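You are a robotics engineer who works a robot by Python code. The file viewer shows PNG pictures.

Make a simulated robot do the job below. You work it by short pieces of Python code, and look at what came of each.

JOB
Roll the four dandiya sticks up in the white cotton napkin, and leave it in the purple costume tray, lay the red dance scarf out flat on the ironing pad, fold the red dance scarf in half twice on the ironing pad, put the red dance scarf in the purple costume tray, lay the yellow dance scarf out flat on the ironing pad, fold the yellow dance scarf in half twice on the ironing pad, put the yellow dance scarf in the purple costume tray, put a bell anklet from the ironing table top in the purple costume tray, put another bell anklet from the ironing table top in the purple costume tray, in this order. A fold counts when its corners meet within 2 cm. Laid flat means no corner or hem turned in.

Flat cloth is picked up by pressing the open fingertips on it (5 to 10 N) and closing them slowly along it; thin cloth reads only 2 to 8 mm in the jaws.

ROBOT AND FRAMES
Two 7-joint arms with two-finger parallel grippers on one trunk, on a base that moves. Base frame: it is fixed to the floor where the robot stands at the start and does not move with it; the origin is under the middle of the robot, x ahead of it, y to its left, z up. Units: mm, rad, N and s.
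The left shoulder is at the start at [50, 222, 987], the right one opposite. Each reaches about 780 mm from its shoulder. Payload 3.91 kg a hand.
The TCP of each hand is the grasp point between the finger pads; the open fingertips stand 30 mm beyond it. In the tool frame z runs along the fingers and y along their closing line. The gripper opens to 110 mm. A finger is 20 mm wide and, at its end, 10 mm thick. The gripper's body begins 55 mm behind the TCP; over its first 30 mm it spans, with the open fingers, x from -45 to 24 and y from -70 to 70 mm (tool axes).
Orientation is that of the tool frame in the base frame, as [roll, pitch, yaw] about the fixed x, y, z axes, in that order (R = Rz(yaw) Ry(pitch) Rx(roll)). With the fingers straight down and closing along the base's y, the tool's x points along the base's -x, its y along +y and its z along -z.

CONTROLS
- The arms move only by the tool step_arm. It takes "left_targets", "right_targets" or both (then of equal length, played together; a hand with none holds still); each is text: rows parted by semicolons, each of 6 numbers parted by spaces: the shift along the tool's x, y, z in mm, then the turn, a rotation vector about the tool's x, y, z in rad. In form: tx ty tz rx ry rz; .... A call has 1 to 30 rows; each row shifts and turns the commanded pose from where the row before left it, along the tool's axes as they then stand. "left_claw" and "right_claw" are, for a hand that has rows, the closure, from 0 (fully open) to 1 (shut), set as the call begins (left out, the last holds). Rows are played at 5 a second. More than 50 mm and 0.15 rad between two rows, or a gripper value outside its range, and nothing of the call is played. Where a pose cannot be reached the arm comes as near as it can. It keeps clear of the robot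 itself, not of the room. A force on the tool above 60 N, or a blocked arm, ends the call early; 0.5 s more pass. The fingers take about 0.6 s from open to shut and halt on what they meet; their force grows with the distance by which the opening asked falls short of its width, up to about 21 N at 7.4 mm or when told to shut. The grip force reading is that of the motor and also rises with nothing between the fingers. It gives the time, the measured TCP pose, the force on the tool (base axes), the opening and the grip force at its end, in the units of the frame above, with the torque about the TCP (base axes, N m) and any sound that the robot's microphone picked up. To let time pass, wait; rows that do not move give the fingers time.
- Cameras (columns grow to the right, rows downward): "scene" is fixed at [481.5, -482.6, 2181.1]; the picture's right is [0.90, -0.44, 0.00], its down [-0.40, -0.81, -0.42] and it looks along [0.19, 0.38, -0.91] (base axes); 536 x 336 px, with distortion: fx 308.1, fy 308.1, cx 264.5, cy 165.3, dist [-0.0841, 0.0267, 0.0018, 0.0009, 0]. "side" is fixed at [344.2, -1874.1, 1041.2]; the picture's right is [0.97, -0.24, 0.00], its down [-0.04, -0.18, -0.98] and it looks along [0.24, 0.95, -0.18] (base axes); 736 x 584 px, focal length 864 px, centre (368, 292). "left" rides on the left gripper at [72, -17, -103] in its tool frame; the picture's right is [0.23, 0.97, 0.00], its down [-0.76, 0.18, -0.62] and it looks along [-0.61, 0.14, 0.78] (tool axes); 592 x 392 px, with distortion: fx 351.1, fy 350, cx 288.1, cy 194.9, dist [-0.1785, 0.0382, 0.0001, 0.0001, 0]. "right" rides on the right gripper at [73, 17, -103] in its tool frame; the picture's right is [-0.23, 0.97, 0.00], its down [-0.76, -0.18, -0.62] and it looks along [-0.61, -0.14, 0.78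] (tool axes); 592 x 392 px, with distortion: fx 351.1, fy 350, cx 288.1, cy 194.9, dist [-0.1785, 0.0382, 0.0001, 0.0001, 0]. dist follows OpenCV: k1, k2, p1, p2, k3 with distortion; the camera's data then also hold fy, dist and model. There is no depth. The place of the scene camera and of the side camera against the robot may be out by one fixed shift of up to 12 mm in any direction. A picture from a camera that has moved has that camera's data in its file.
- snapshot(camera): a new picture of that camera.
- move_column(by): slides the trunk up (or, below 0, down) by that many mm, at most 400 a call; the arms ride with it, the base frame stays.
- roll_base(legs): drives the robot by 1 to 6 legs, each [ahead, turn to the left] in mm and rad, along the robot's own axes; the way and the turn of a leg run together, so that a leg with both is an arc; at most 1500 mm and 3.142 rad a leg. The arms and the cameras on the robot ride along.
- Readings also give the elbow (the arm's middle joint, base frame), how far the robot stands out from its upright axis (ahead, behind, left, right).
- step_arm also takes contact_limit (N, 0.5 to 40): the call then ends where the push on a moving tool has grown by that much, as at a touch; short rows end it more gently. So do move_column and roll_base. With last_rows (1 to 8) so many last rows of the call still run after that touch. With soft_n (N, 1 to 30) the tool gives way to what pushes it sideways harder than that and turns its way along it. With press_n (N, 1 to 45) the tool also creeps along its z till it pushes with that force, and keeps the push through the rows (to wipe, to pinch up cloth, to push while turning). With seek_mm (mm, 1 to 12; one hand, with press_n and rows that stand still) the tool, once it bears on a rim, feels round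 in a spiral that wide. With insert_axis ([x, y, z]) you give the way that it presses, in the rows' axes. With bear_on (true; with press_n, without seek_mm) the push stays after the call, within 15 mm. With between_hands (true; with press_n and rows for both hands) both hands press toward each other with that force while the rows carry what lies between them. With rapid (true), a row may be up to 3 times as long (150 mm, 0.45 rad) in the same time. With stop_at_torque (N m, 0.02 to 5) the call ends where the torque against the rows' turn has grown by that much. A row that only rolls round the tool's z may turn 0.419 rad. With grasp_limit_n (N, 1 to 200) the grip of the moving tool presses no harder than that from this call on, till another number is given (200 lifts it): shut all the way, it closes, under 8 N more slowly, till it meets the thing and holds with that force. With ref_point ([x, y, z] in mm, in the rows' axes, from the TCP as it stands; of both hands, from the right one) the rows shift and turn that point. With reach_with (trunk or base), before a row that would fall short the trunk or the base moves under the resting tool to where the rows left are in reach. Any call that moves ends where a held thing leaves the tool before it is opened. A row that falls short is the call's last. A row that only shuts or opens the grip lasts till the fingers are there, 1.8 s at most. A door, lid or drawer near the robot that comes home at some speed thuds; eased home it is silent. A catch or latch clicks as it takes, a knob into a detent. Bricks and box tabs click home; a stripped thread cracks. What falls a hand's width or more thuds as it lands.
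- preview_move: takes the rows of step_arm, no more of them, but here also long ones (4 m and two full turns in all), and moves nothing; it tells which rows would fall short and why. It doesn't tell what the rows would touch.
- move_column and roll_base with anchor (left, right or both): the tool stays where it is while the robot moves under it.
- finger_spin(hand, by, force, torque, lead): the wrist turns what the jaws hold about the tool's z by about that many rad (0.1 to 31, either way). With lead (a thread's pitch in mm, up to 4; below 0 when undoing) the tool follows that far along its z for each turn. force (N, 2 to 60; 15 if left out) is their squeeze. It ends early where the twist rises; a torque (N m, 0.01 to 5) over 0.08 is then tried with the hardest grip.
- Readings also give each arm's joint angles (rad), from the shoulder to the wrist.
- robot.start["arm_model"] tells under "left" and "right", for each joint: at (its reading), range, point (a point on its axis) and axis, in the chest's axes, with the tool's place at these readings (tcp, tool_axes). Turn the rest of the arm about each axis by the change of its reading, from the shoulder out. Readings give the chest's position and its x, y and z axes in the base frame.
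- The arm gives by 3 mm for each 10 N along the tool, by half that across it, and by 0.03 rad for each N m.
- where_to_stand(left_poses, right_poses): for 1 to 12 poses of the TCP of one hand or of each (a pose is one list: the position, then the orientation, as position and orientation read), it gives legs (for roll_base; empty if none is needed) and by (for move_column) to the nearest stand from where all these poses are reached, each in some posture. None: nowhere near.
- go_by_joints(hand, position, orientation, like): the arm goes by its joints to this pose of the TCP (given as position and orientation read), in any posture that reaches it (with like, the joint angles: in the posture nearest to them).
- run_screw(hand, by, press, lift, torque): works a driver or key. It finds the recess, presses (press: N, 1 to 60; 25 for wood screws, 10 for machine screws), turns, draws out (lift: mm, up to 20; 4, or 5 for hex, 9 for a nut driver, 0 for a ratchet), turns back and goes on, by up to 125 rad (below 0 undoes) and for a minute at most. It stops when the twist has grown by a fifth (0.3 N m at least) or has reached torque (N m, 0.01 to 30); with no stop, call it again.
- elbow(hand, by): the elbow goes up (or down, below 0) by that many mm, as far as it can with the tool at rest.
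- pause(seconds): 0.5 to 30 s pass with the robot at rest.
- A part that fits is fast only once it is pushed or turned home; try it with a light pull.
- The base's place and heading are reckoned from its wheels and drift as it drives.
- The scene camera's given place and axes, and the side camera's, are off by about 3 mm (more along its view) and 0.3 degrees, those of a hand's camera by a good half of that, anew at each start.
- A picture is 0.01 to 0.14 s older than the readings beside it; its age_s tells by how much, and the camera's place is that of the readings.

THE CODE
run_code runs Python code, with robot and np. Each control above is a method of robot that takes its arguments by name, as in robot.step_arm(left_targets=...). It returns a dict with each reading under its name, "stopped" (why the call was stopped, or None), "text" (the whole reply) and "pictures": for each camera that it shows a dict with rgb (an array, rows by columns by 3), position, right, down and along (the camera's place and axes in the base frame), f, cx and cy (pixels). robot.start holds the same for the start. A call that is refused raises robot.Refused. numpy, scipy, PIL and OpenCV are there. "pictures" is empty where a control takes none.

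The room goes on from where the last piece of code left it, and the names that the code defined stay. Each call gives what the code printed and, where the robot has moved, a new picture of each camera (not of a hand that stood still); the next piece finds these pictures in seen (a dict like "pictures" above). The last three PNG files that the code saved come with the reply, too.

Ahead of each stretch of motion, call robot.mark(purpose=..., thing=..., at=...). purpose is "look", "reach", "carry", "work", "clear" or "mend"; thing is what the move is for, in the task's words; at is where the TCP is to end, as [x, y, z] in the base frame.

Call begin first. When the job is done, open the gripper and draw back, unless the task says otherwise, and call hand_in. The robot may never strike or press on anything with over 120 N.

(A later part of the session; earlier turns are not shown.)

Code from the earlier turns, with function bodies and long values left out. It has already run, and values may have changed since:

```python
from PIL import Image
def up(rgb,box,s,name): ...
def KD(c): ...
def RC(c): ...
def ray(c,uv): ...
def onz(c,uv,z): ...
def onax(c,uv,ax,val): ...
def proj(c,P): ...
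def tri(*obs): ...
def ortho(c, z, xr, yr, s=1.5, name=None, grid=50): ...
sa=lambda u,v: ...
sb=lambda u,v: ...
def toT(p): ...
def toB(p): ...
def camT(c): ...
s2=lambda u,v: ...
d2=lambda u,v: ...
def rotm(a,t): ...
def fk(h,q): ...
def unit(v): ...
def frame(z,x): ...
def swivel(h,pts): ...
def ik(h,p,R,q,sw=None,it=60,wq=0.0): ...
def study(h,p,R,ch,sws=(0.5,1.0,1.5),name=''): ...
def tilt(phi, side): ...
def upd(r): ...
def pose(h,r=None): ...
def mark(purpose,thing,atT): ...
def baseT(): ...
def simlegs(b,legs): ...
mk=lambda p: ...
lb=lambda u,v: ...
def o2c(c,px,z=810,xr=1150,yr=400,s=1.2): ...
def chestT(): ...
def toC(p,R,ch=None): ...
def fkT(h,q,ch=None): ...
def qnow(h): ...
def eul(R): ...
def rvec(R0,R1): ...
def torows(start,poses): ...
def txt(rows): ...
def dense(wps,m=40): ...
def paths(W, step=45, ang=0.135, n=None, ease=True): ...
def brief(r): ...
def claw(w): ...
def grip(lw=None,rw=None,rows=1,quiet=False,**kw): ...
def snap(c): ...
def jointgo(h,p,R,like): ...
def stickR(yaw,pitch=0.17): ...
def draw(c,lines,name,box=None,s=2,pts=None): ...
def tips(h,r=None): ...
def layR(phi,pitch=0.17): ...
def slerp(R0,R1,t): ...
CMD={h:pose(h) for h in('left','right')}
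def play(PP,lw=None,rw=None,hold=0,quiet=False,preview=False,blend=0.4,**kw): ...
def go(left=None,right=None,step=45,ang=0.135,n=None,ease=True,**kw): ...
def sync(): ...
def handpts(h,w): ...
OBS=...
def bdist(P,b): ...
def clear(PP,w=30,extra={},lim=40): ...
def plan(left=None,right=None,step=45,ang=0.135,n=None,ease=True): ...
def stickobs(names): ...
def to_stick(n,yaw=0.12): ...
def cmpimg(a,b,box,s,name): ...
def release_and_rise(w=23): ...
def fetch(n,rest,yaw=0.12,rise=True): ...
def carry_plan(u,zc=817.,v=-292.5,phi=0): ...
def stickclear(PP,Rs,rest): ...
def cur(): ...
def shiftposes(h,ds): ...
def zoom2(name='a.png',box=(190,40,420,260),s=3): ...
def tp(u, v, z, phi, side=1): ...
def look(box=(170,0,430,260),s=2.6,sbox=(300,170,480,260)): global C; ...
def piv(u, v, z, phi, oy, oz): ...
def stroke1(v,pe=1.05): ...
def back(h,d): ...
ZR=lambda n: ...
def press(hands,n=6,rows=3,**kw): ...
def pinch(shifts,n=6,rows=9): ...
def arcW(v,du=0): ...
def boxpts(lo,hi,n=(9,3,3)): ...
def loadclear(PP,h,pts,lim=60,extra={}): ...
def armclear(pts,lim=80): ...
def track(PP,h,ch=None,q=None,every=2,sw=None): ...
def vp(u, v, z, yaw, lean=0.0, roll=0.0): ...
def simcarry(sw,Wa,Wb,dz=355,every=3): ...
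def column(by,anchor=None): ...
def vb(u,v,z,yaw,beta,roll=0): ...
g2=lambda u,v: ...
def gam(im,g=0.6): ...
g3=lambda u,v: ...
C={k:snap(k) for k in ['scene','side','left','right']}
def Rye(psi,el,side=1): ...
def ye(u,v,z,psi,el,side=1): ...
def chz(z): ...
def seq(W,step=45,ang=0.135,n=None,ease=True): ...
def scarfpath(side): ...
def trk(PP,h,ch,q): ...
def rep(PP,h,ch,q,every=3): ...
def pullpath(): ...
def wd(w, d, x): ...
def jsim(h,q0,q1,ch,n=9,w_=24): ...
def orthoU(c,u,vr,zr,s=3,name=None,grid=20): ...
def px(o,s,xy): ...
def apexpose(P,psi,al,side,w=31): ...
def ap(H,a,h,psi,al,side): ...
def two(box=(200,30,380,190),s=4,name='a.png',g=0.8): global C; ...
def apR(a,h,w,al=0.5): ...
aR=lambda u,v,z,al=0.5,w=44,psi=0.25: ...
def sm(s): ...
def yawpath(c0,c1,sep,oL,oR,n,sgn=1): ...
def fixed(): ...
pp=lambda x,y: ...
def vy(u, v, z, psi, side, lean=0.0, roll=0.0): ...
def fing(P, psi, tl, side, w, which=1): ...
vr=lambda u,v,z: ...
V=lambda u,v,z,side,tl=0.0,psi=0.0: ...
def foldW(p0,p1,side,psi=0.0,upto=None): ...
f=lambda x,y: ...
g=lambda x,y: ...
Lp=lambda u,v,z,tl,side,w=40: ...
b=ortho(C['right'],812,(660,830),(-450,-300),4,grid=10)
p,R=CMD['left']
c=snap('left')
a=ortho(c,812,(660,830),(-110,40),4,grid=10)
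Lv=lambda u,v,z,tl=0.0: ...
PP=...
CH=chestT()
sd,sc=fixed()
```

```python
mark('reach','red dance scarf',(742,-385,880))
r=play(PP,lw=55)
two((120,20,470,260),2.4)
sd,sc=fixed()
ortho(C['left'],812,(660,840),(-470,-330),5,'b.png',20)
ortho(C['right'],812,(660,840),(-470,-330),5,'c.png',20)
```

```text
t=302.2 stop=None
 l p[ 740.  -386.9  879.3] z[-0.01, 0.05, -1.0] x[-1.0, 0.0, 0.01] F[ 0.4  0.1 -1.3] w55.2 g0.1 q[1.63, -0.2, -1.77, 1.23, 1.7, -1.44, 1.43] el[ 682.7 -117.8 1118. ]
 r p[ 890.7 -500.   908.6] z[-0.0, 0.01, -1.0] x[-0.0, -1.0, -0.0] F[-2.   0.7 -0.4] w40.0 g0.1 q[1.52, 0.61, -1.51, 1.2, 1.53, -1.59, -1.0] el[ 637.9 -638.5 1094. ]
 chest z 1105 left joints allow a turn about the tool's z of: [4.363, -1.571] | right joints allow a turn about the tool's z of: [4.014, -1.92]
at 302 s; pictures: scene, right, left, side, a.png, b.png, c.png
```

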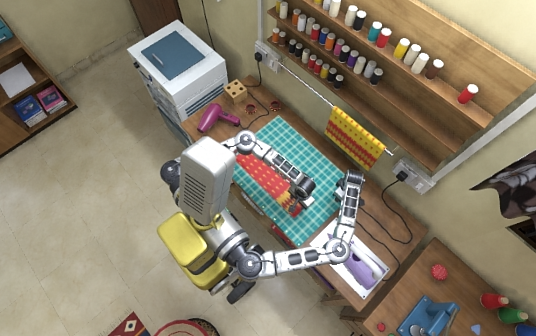

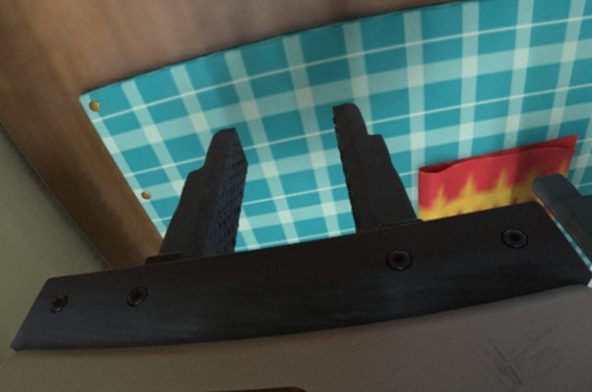

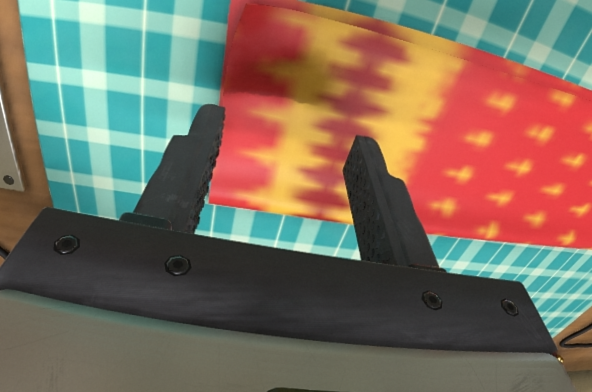

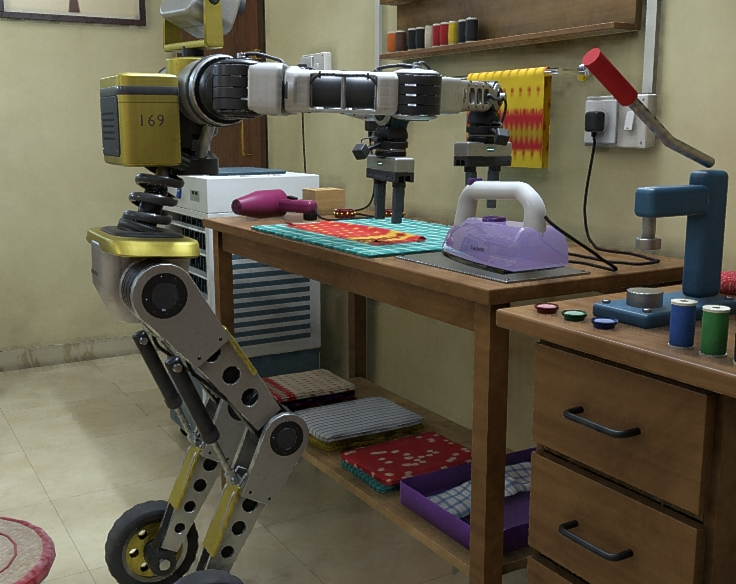

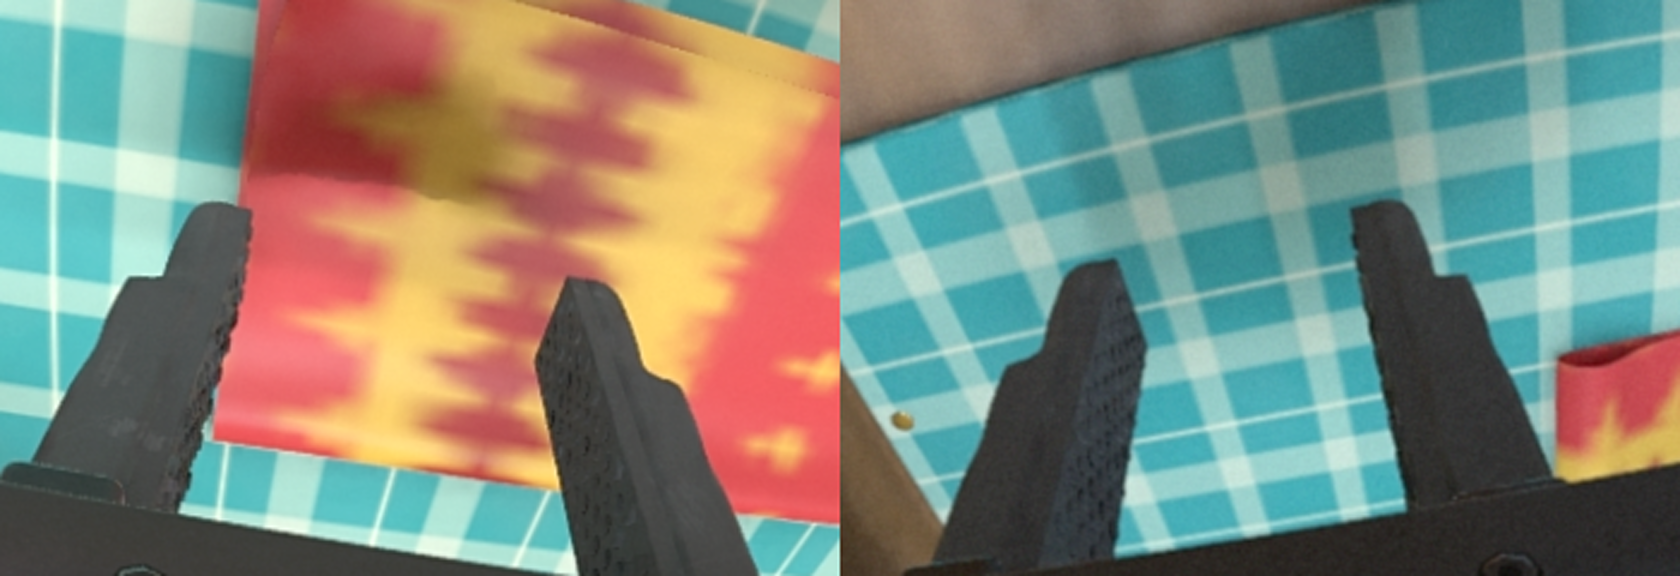

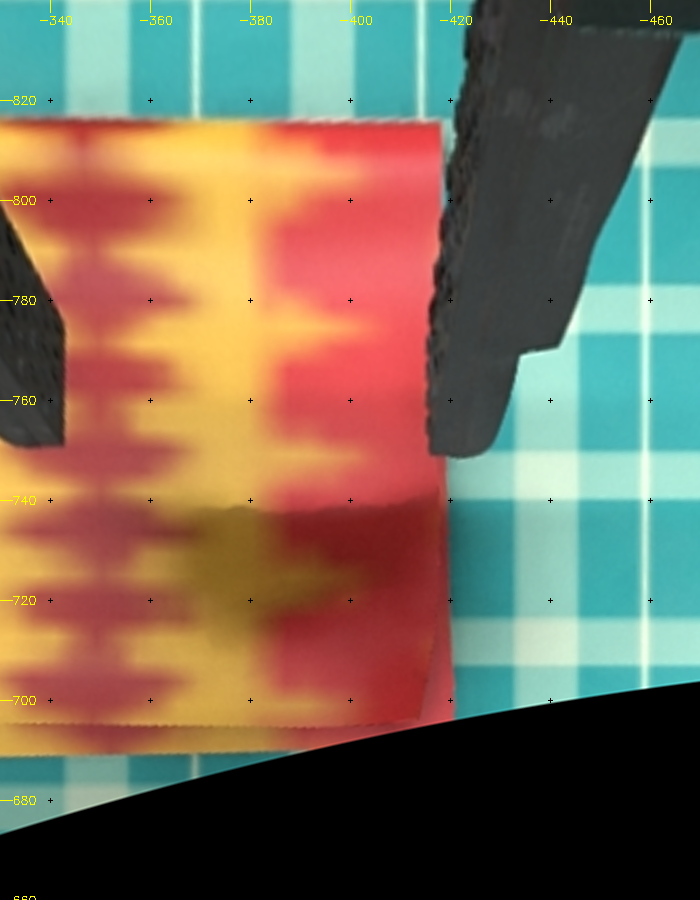

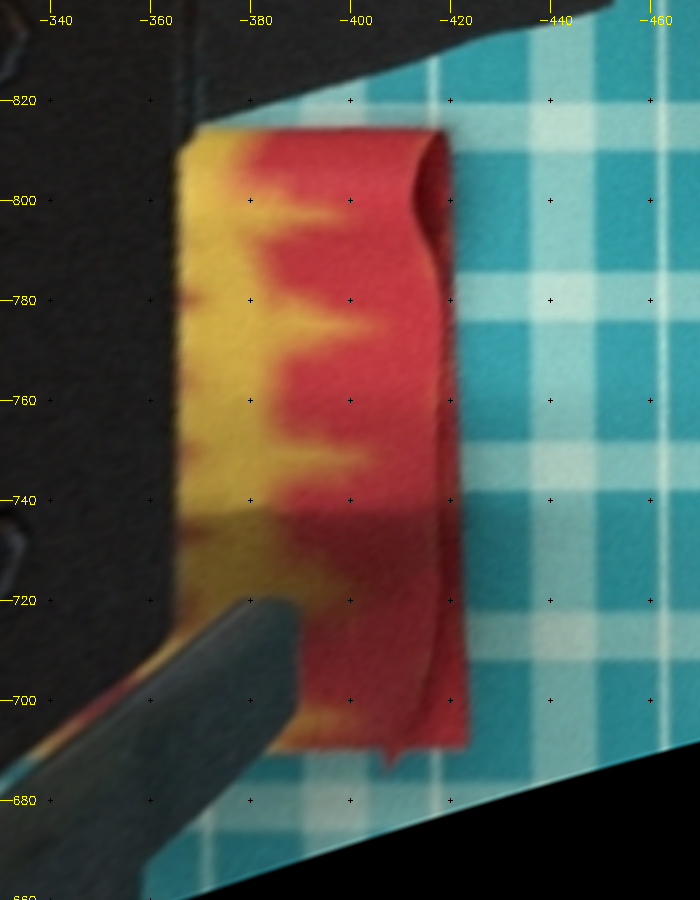

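```python
mark('reach','red dance scarf',(742,-397,841))
r=go(left=[Lv(742,-395.5,825,0.05),Lv(743,-396.5,812,0.05)],step=20,hold=1,quiet=True)
print([t.round(1).tolist() for t in tips('left')])
mark('work','red dance scarf',(742,-374,840))
r=pinch({'left':(0,23,0)},rows=11)
two((120,20,470,260),2.4)
```

```text
[[752.1, -424.1, 809.9], [752.3, -368.9, 812.4], [732.1, -424.0, 810.0], [732.3, -368.8, 812.5]]
tips z [[807.8, 809.9, 807.8, 809.9]]
slow [24.2]
t=308.1 stop=None
 l p[ 742.  -375.6  838.7] z[0.0, 0.04, -1.0] x[-1.0, 0.01, -0.0] F[ 1.5 -2.1  5.2] w6.0 g7.1 q[1.56, -0.16, -1.82, 1.26, 1.62, -1.37, 1.44] el[ 685.5 -108.2 1095. ]
 r p[ 890.  -499.9  908.1] z[-0.0, 0.01, -1.0] x[-0.0, -1.0, -0.0] F[-2.   0.9  0. ] w40.0 g0.2 q[1.52, 0.61, -1.51, 1.21, 1.52, -1.59, -1.0] el[ 637.6 -639.4 1094. ]
 chest z 1105 left joints allow a turn about the tool's z of: [4.363, -1.571]
at 308 s; pictures: scene, left, side, a.png
```

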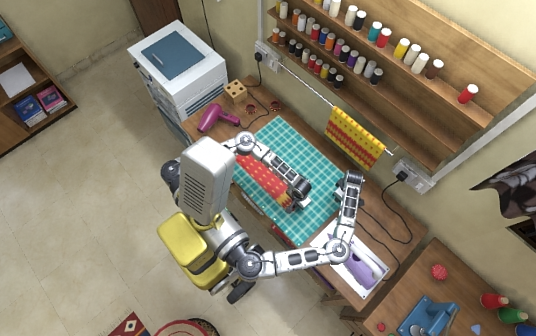

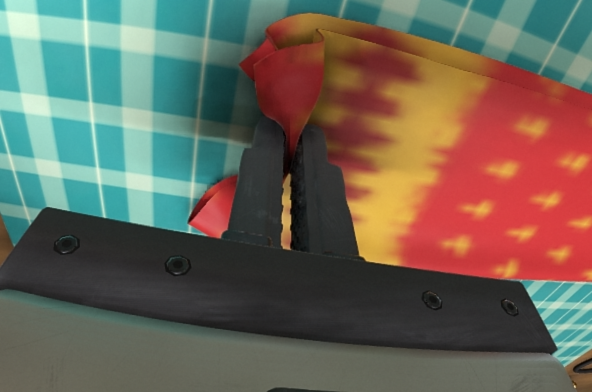

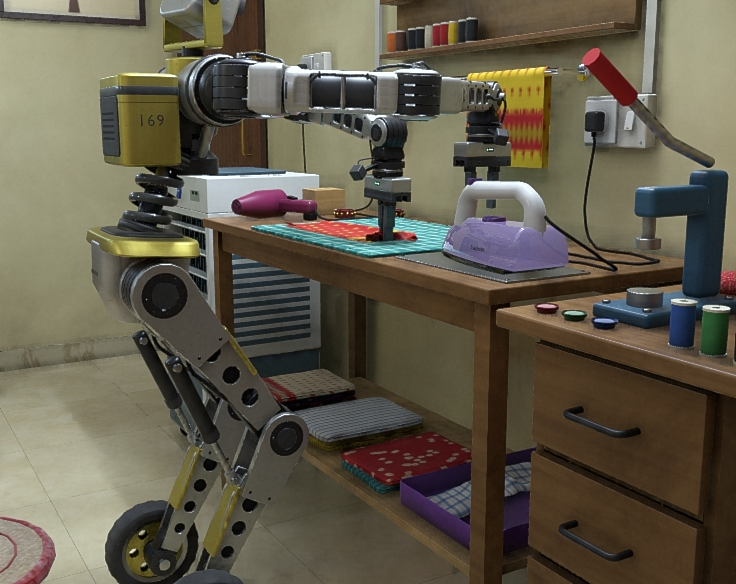

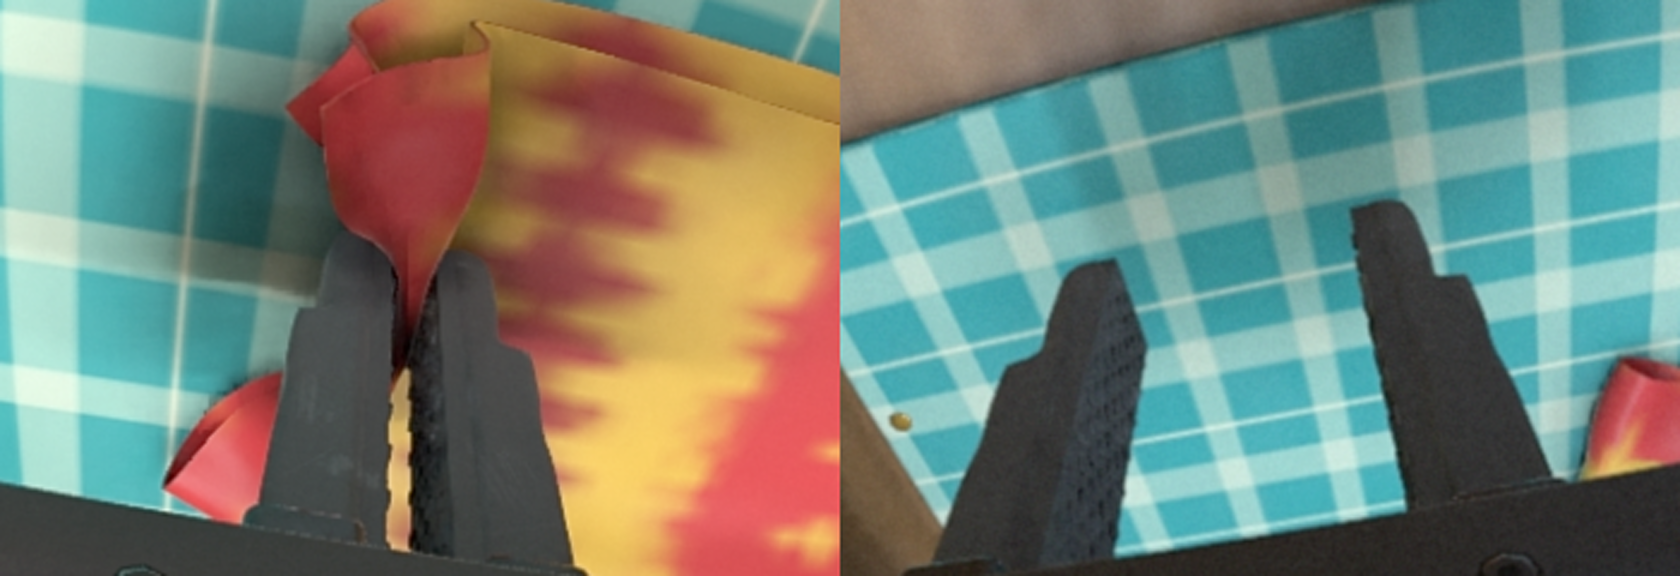

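```python
mark('work','red dance scarf',(736,-50,852))
W2=foldW((742,-374,811),(736,-48,811),1,np.pi/2)
print([(p+R[:,2]*30).round().tolist() for p,R in W2])
r=go(left=W2[:3],step=26)
two((60,0,520,300),1.8)
sd,sc=fixed();up(sd['rgb'],(240,130,460,270),6,'b.png')
```

```text
[[742.0, -358.0, 844.0], [740.0, -292.0, 912.0], [739.0, -211.0, 961.0], [738.0, -139.0, 919.0], [737.0, -87.0, 865.0]]
t=310.5 stop=None
 l p[ 739.4 -210.3  989. ] z[-0.01, 0.01, -1.0] x[-1.0, -0.0, 0.01] F[ 0.  -2.3 -1.4] w2.8 g20.8 q[1.82, 0.44, -1.62, 1.81, 1.81, -1.58, 1.39] el[ 668.8   67.8 1173. ]
 r p[ 890.3 -500.   908. ] z[-0.0, 0.01, -1.0] x[-0.0, -1.0, -0.0] F[-1.9  1.3  0.2] w40.0 g0.1 q[1.52, 0.61, -1.51, 1.21, 1.53, -1.59, -1.0] el[ 637.5 -639.4 1093. ]
 chest z 1104 left joints allow a turn about the tool's z of: [4.363, -2.094]
at 311 s; pictures: scene, left, side, a.png, b.png
```

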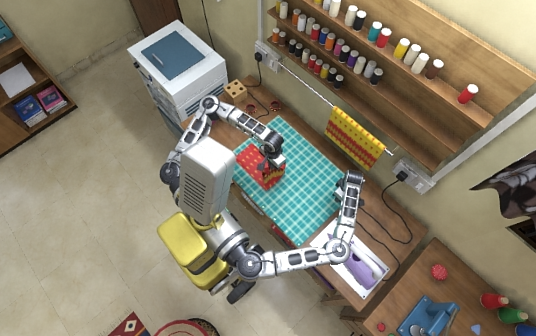

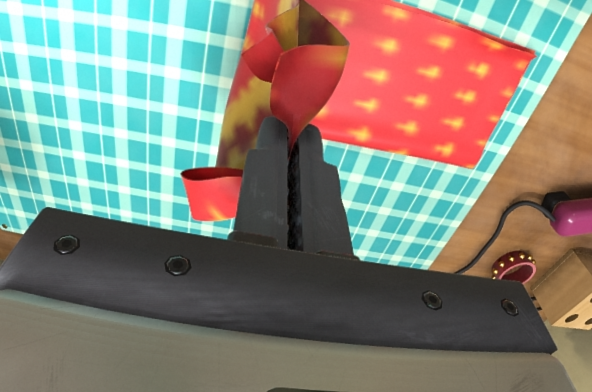

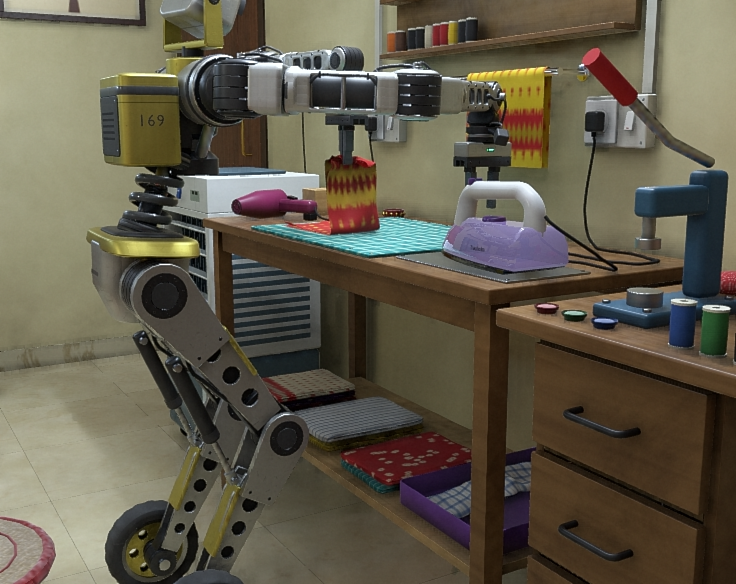

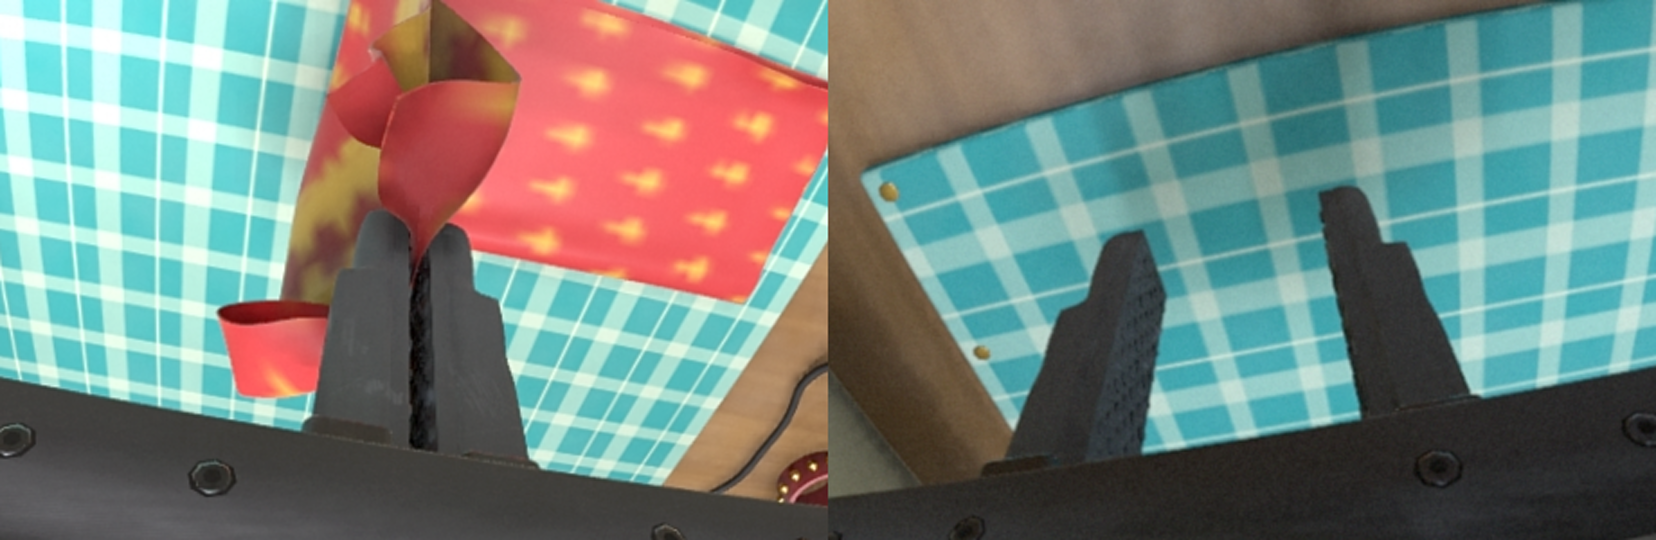

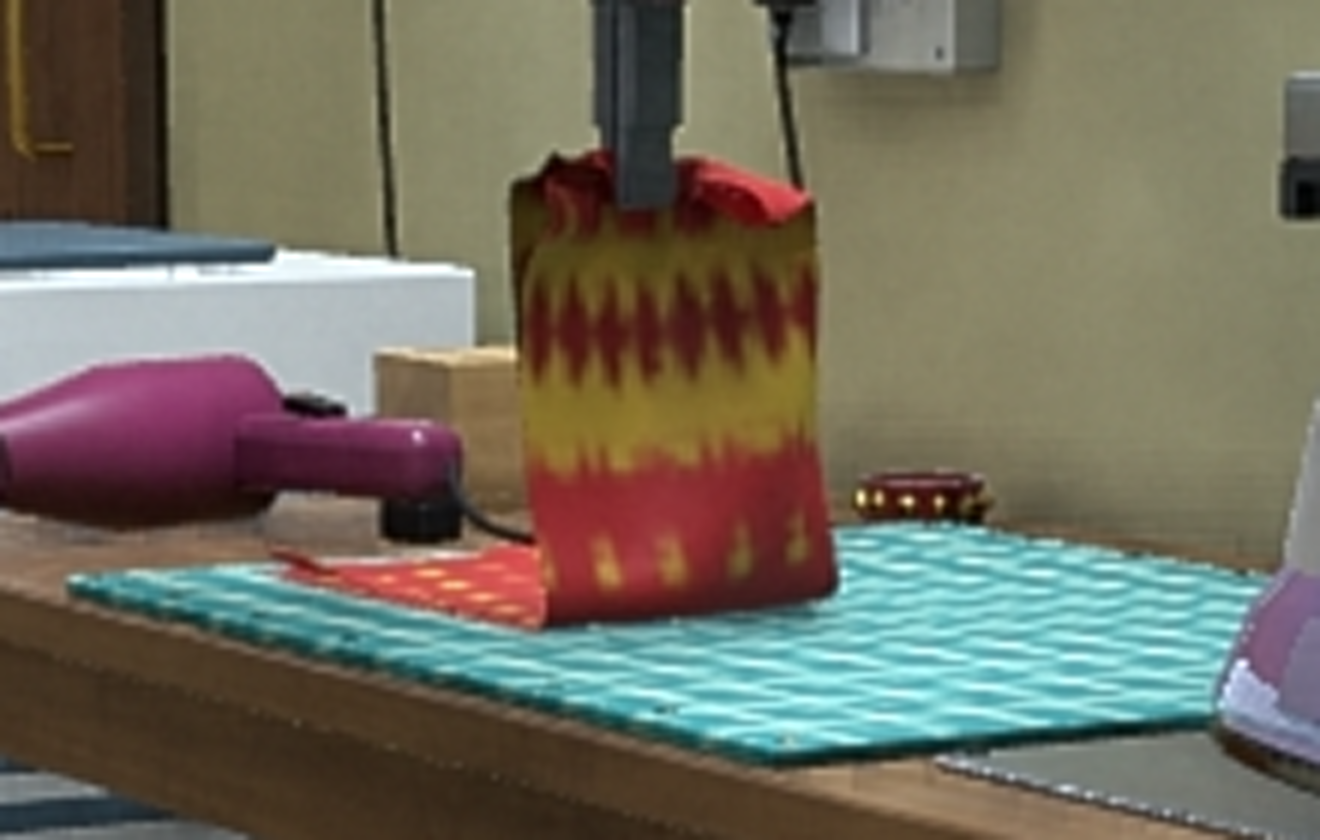

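```python
mark('work','red dance scarf',(734,-48,849))
r=go(left=[Lv(737,-139,919),Lv(735,-85,866),Lv(734,-54,832),Lv(734,-48,819)],step=26,hold=1)
two((60,0,520,300),1.8)
sd,sc=fixed();up(sd['rgb'],(240,170,420,270),8,'b.png')
ortho(C['left'],814,(660,840),(-230,40),4,'c.png',20)
```

```text
t=313.1 stop=None
 l p[734.2 -47.7 848.8] z[0.0, 0.0, -1.0] x[-1.0, -0.0, -0.0] F[ 0.1 -2.1  1. ] w2.8 g20.6 q[1.62, 0.95, -1.85, 2.03, 1.48, -1.34, 1.11] el[ 591.2  193.  1106. ]
 r p[ 890.2 -500.1  908. ] z[-0.0, 0.01, -1.0] x[-0.0, -1.0, -0.0] F[-1.5  1.   0.1] w40.0 g0.1 q[1.52, 0.61, -1.51, 1.21, 1.53, -1.59, -1.0] el[ 637.5 -639.4 1093. ]
 chest z 1104 left joints allow a turn about the tool's z of: [4.014, -1.92]
at 313 s; pictures: scene, left, side, a.png, b.png, c.png
```

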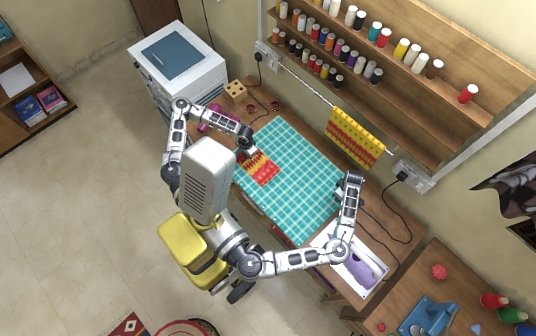

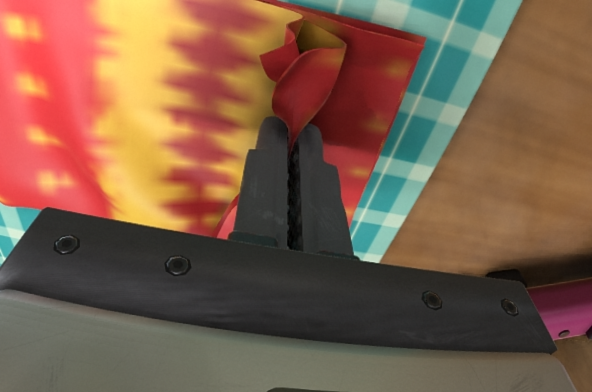

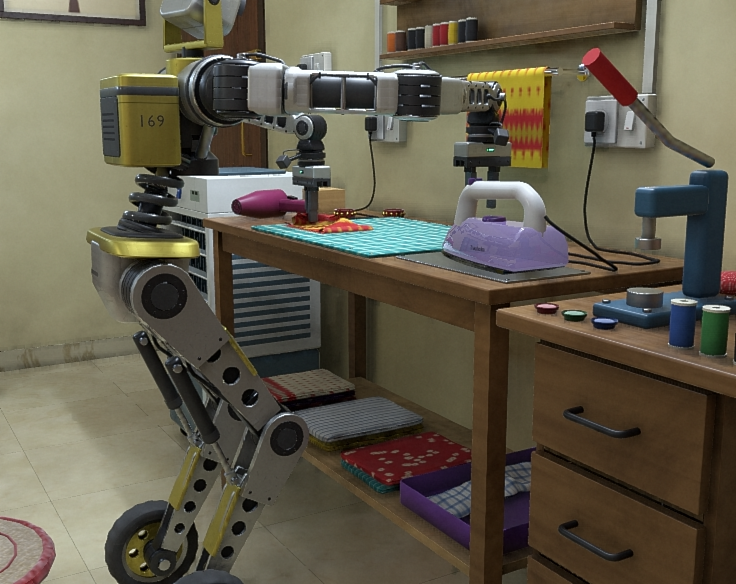

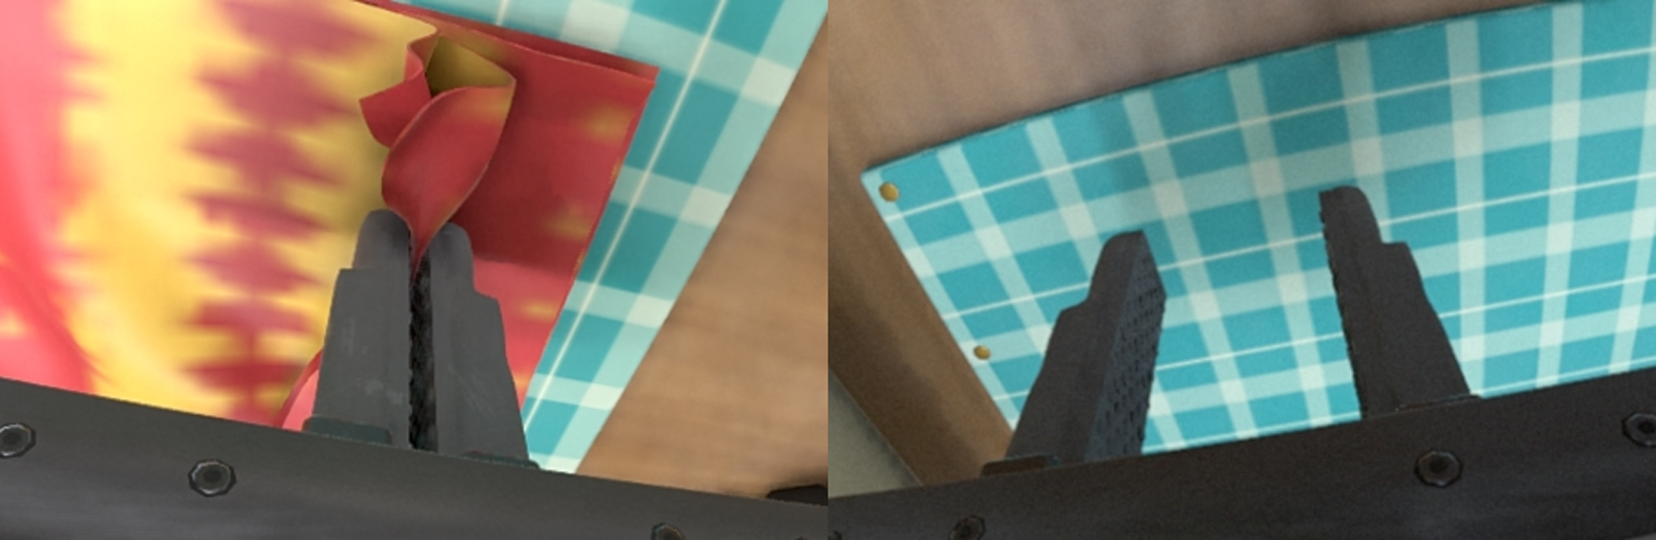

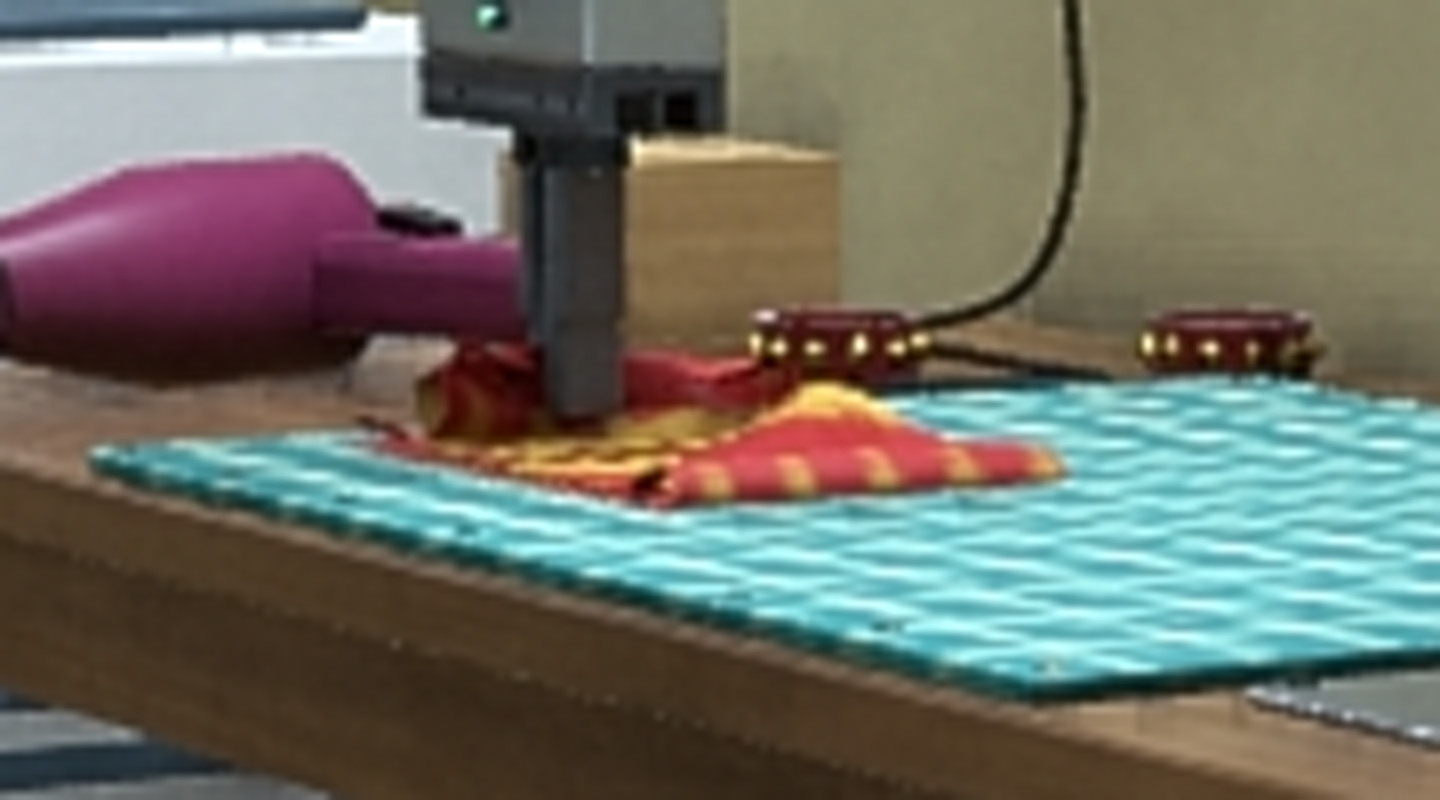

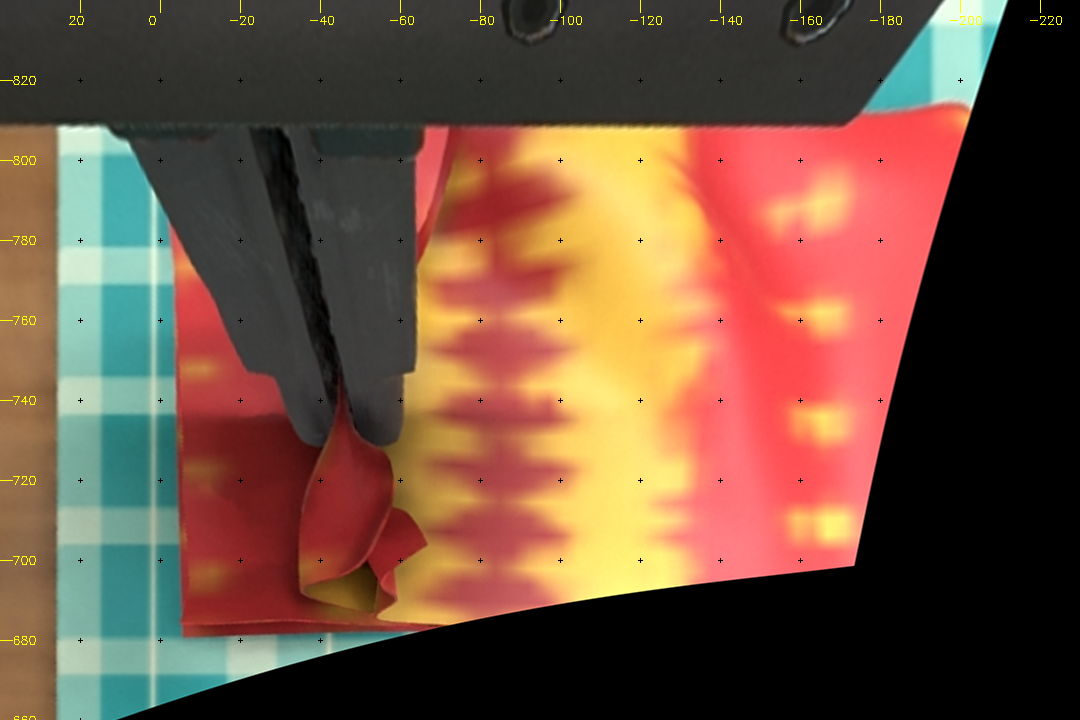

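```python
Tf=lambda u,v,z,tl,w=44: fing((u,v,z),np.pi/2,tl,1,w,-1)
mark('work','red dance scarf',(734,-25,850))
r=play({'left':[Tf(734,-47,817,0.0,18)]},lw=18,quiet=True)
r=play({'left':[Tf(734,-45,817,0.08),Tf(734,-43,817,0.16)]},lw=44)
two((60,0,520,300),1.8)
sd,sc=fixed();up(sd['rgb'],(240,170,420,270),8,'b.png')
up(C['left']['rgb'],(180,0,440,240),5,'c.png')
```

```text
t=314.7 stop=None
 l p[734.8 -26.2 850.2] z[0.0, 0.16, -0.99] x[-1.0, 0.0, -0.0] F[-0.2 -2.  -0.9] w43.6 g0.0 q[1.64, 0.92, -1.88, 2.02, 1.42, -1.46, 1.14] el[ 597.7  186.9 1110. ]
 r p[ 890.3 -500.2  907.8] z[-0.0, 0.01, -1.0] x[-0.0, -1.0, -0.0] F[-1.6  0.8  0.2] w40.0 g0.0 q[1.52, 0.61, -1.51, 1.21, 1.53, -1.59, -1.0] el[ 637.5 -639.4 1093. ]
 chest z 1104 left joints allow a turn about the tool's z of: [4.014, -1.745]
at 315 s; pictures: scene, left, side, a.png, b.png, c.png
```

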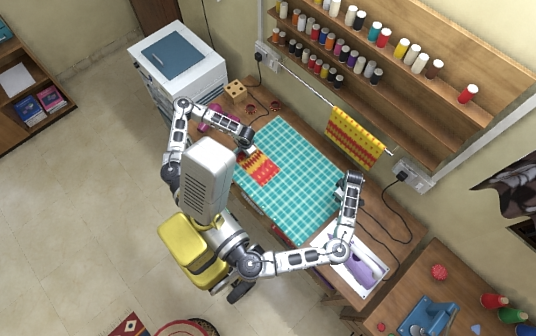

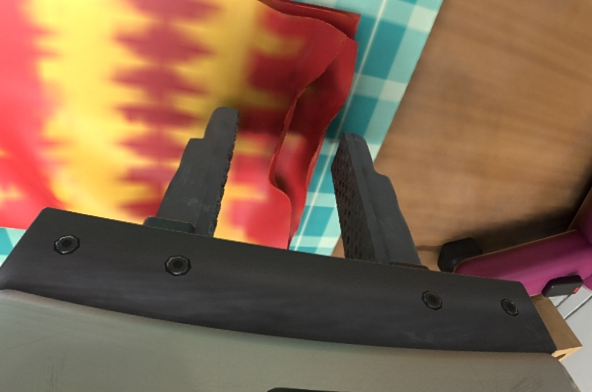

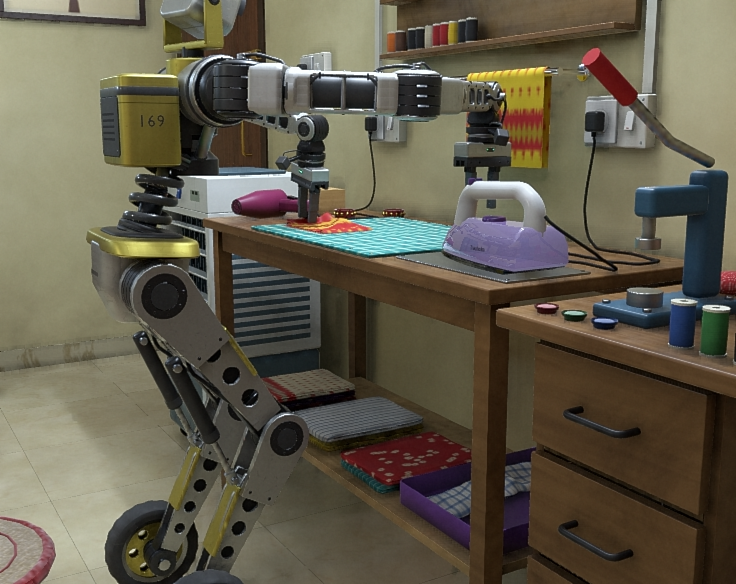

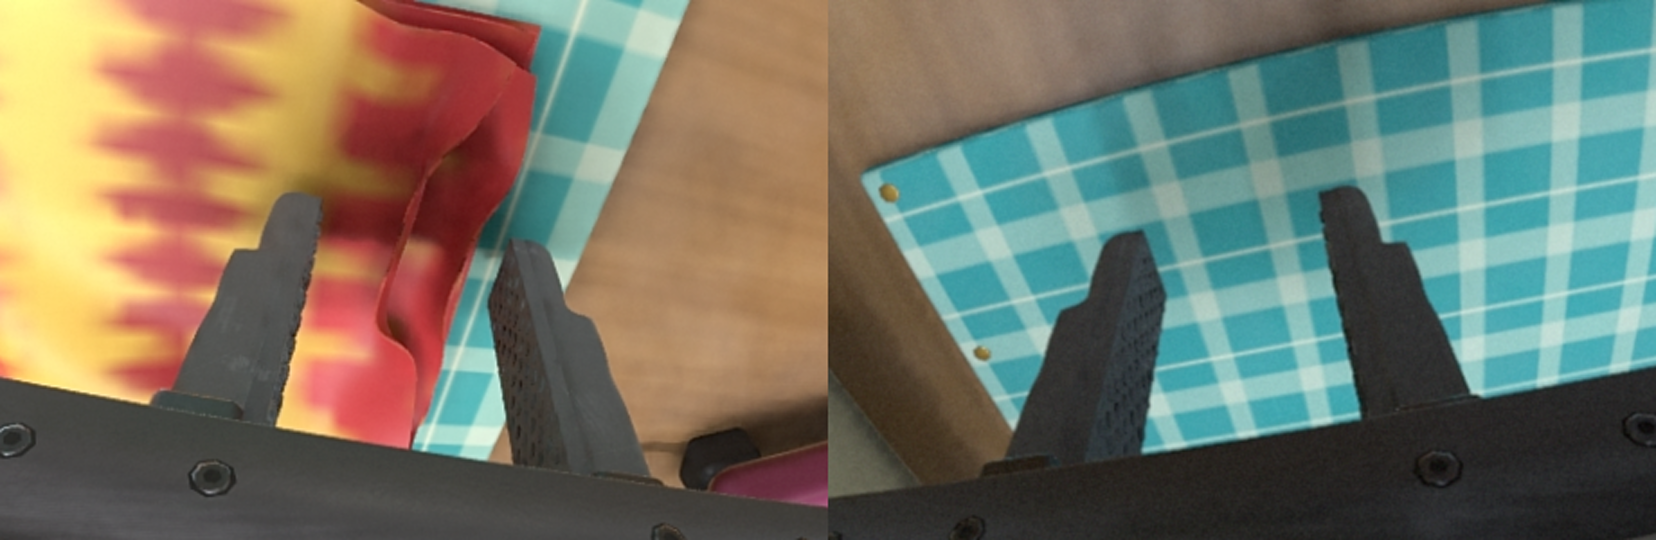

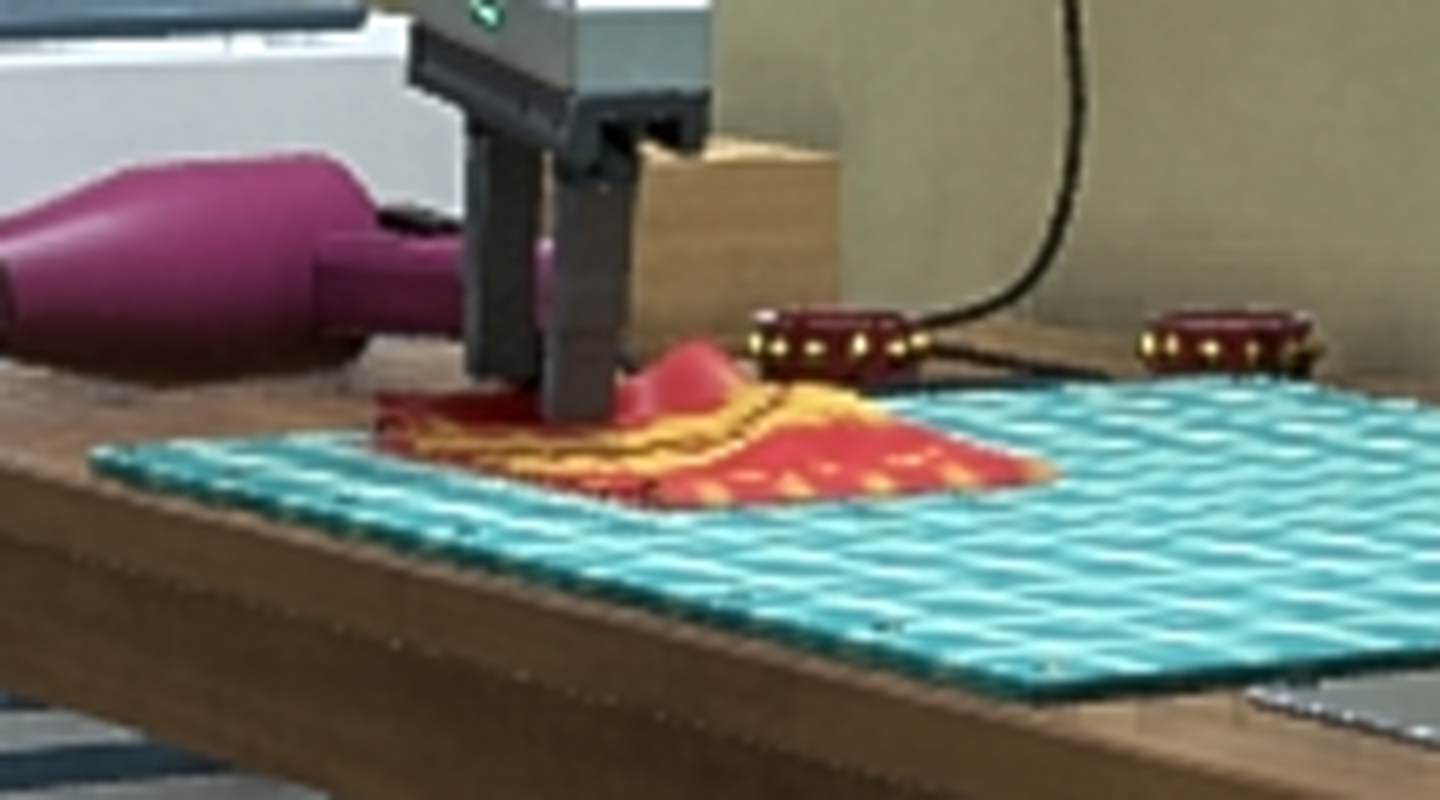

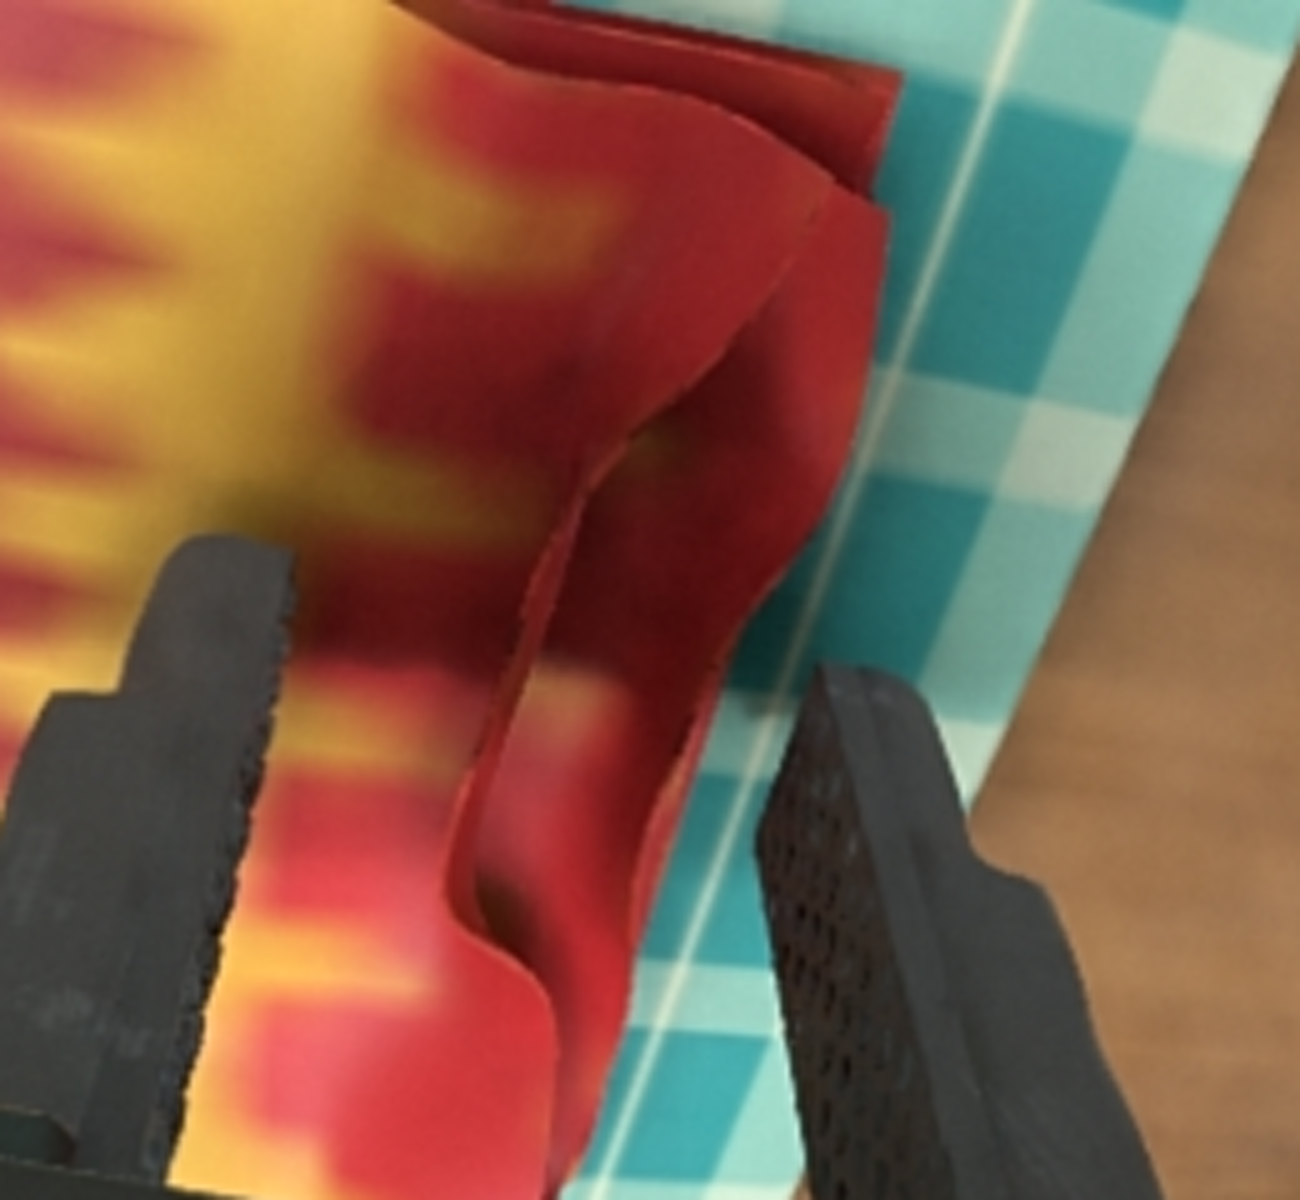

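```python
mark('work','red dance scarf',(742,10,850))
r=go(left=[Tf(741,-28,819,0.2),Tf(743,-8,819,0.25)],step=10,quiet=True)
r=press(['left'],5,rows=3);brief(r);print([t.round(1).tolist() for t in tips('left')])
mark('clear','red dance scarf',(742,-10,890))
r=go(left=[Tf(743,-8,830,0.25),Lv(748,-30,860,0.1)],step=25)
two((60,0,520,300),1.8)
sd,sc=fixed();up(sd['rgb'],(240,170,420,270),8,'b.png')
ortho(C['left'],814,(660,840),(-230,40),4,'c.png',20)
```

```text
t=316.9 stop=None
 l p[742.5   7.3 847.9] z[-0.0, 0.25, -0.97] x[-1.0, -0.0, -0.0] F[-0.5 -2.1  1.6] w43.6 g0.0 q[1.64, 0.95, -1.91, 1.99, 1.38, -1.52, 1.09] el[ 591.2  193.  1111. ]
 r p[ 890.2 -499.9  908. ] z[-0.0, 0.01, -1.0] x[-0.0, -1.0, -0.0] F[-1.6  0.9  0.1] w40.0 g0.1 q[1.52, 0.61, -1.51, 1.21, 1.53, -1.59, -1.0] el[ 637.5 -639.4 1093. ]
 chest z 1104 left joints allow a turn about the tool's z of: [4.014, -1.92]
[[752.5, -6.4, 813.5], [752.4, 35.8, 824.2], [732.5, -6.5, 813.5], [732.4, 35.8, 824.2]]
t=318.0 stop=None
 l p[748.4 -33.6 889.9] z[-0.0, 0.11, -0.99] x[-1.0, 0.0, 0.0] F[ 0.6  0.1 -1.3] w43.6 g0.1 q[1.68, 0.92, -1.79, 1.99, 1.53, -1.52, 1.08] el[ 596.8  187.2 1121. ]
 r p[ 890.2 -499.9  907.9] z[-0.0, 0.01, -1.0] x[-0.0, -1.0, -0.0] F[-1.6  0.9  0.1] w40.0 g0.0 q[1.52, 0.61, -1.51, 1.21, 1.53, -1.59, -1.0] el[ 637.5 -639.4 1093. ]
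 chest z 1104 left joints allow a turn about the tool's z of: [4.014, -1.92]
at 318 s; pictures: scene, left, side, a.png, b.png, c.png
```

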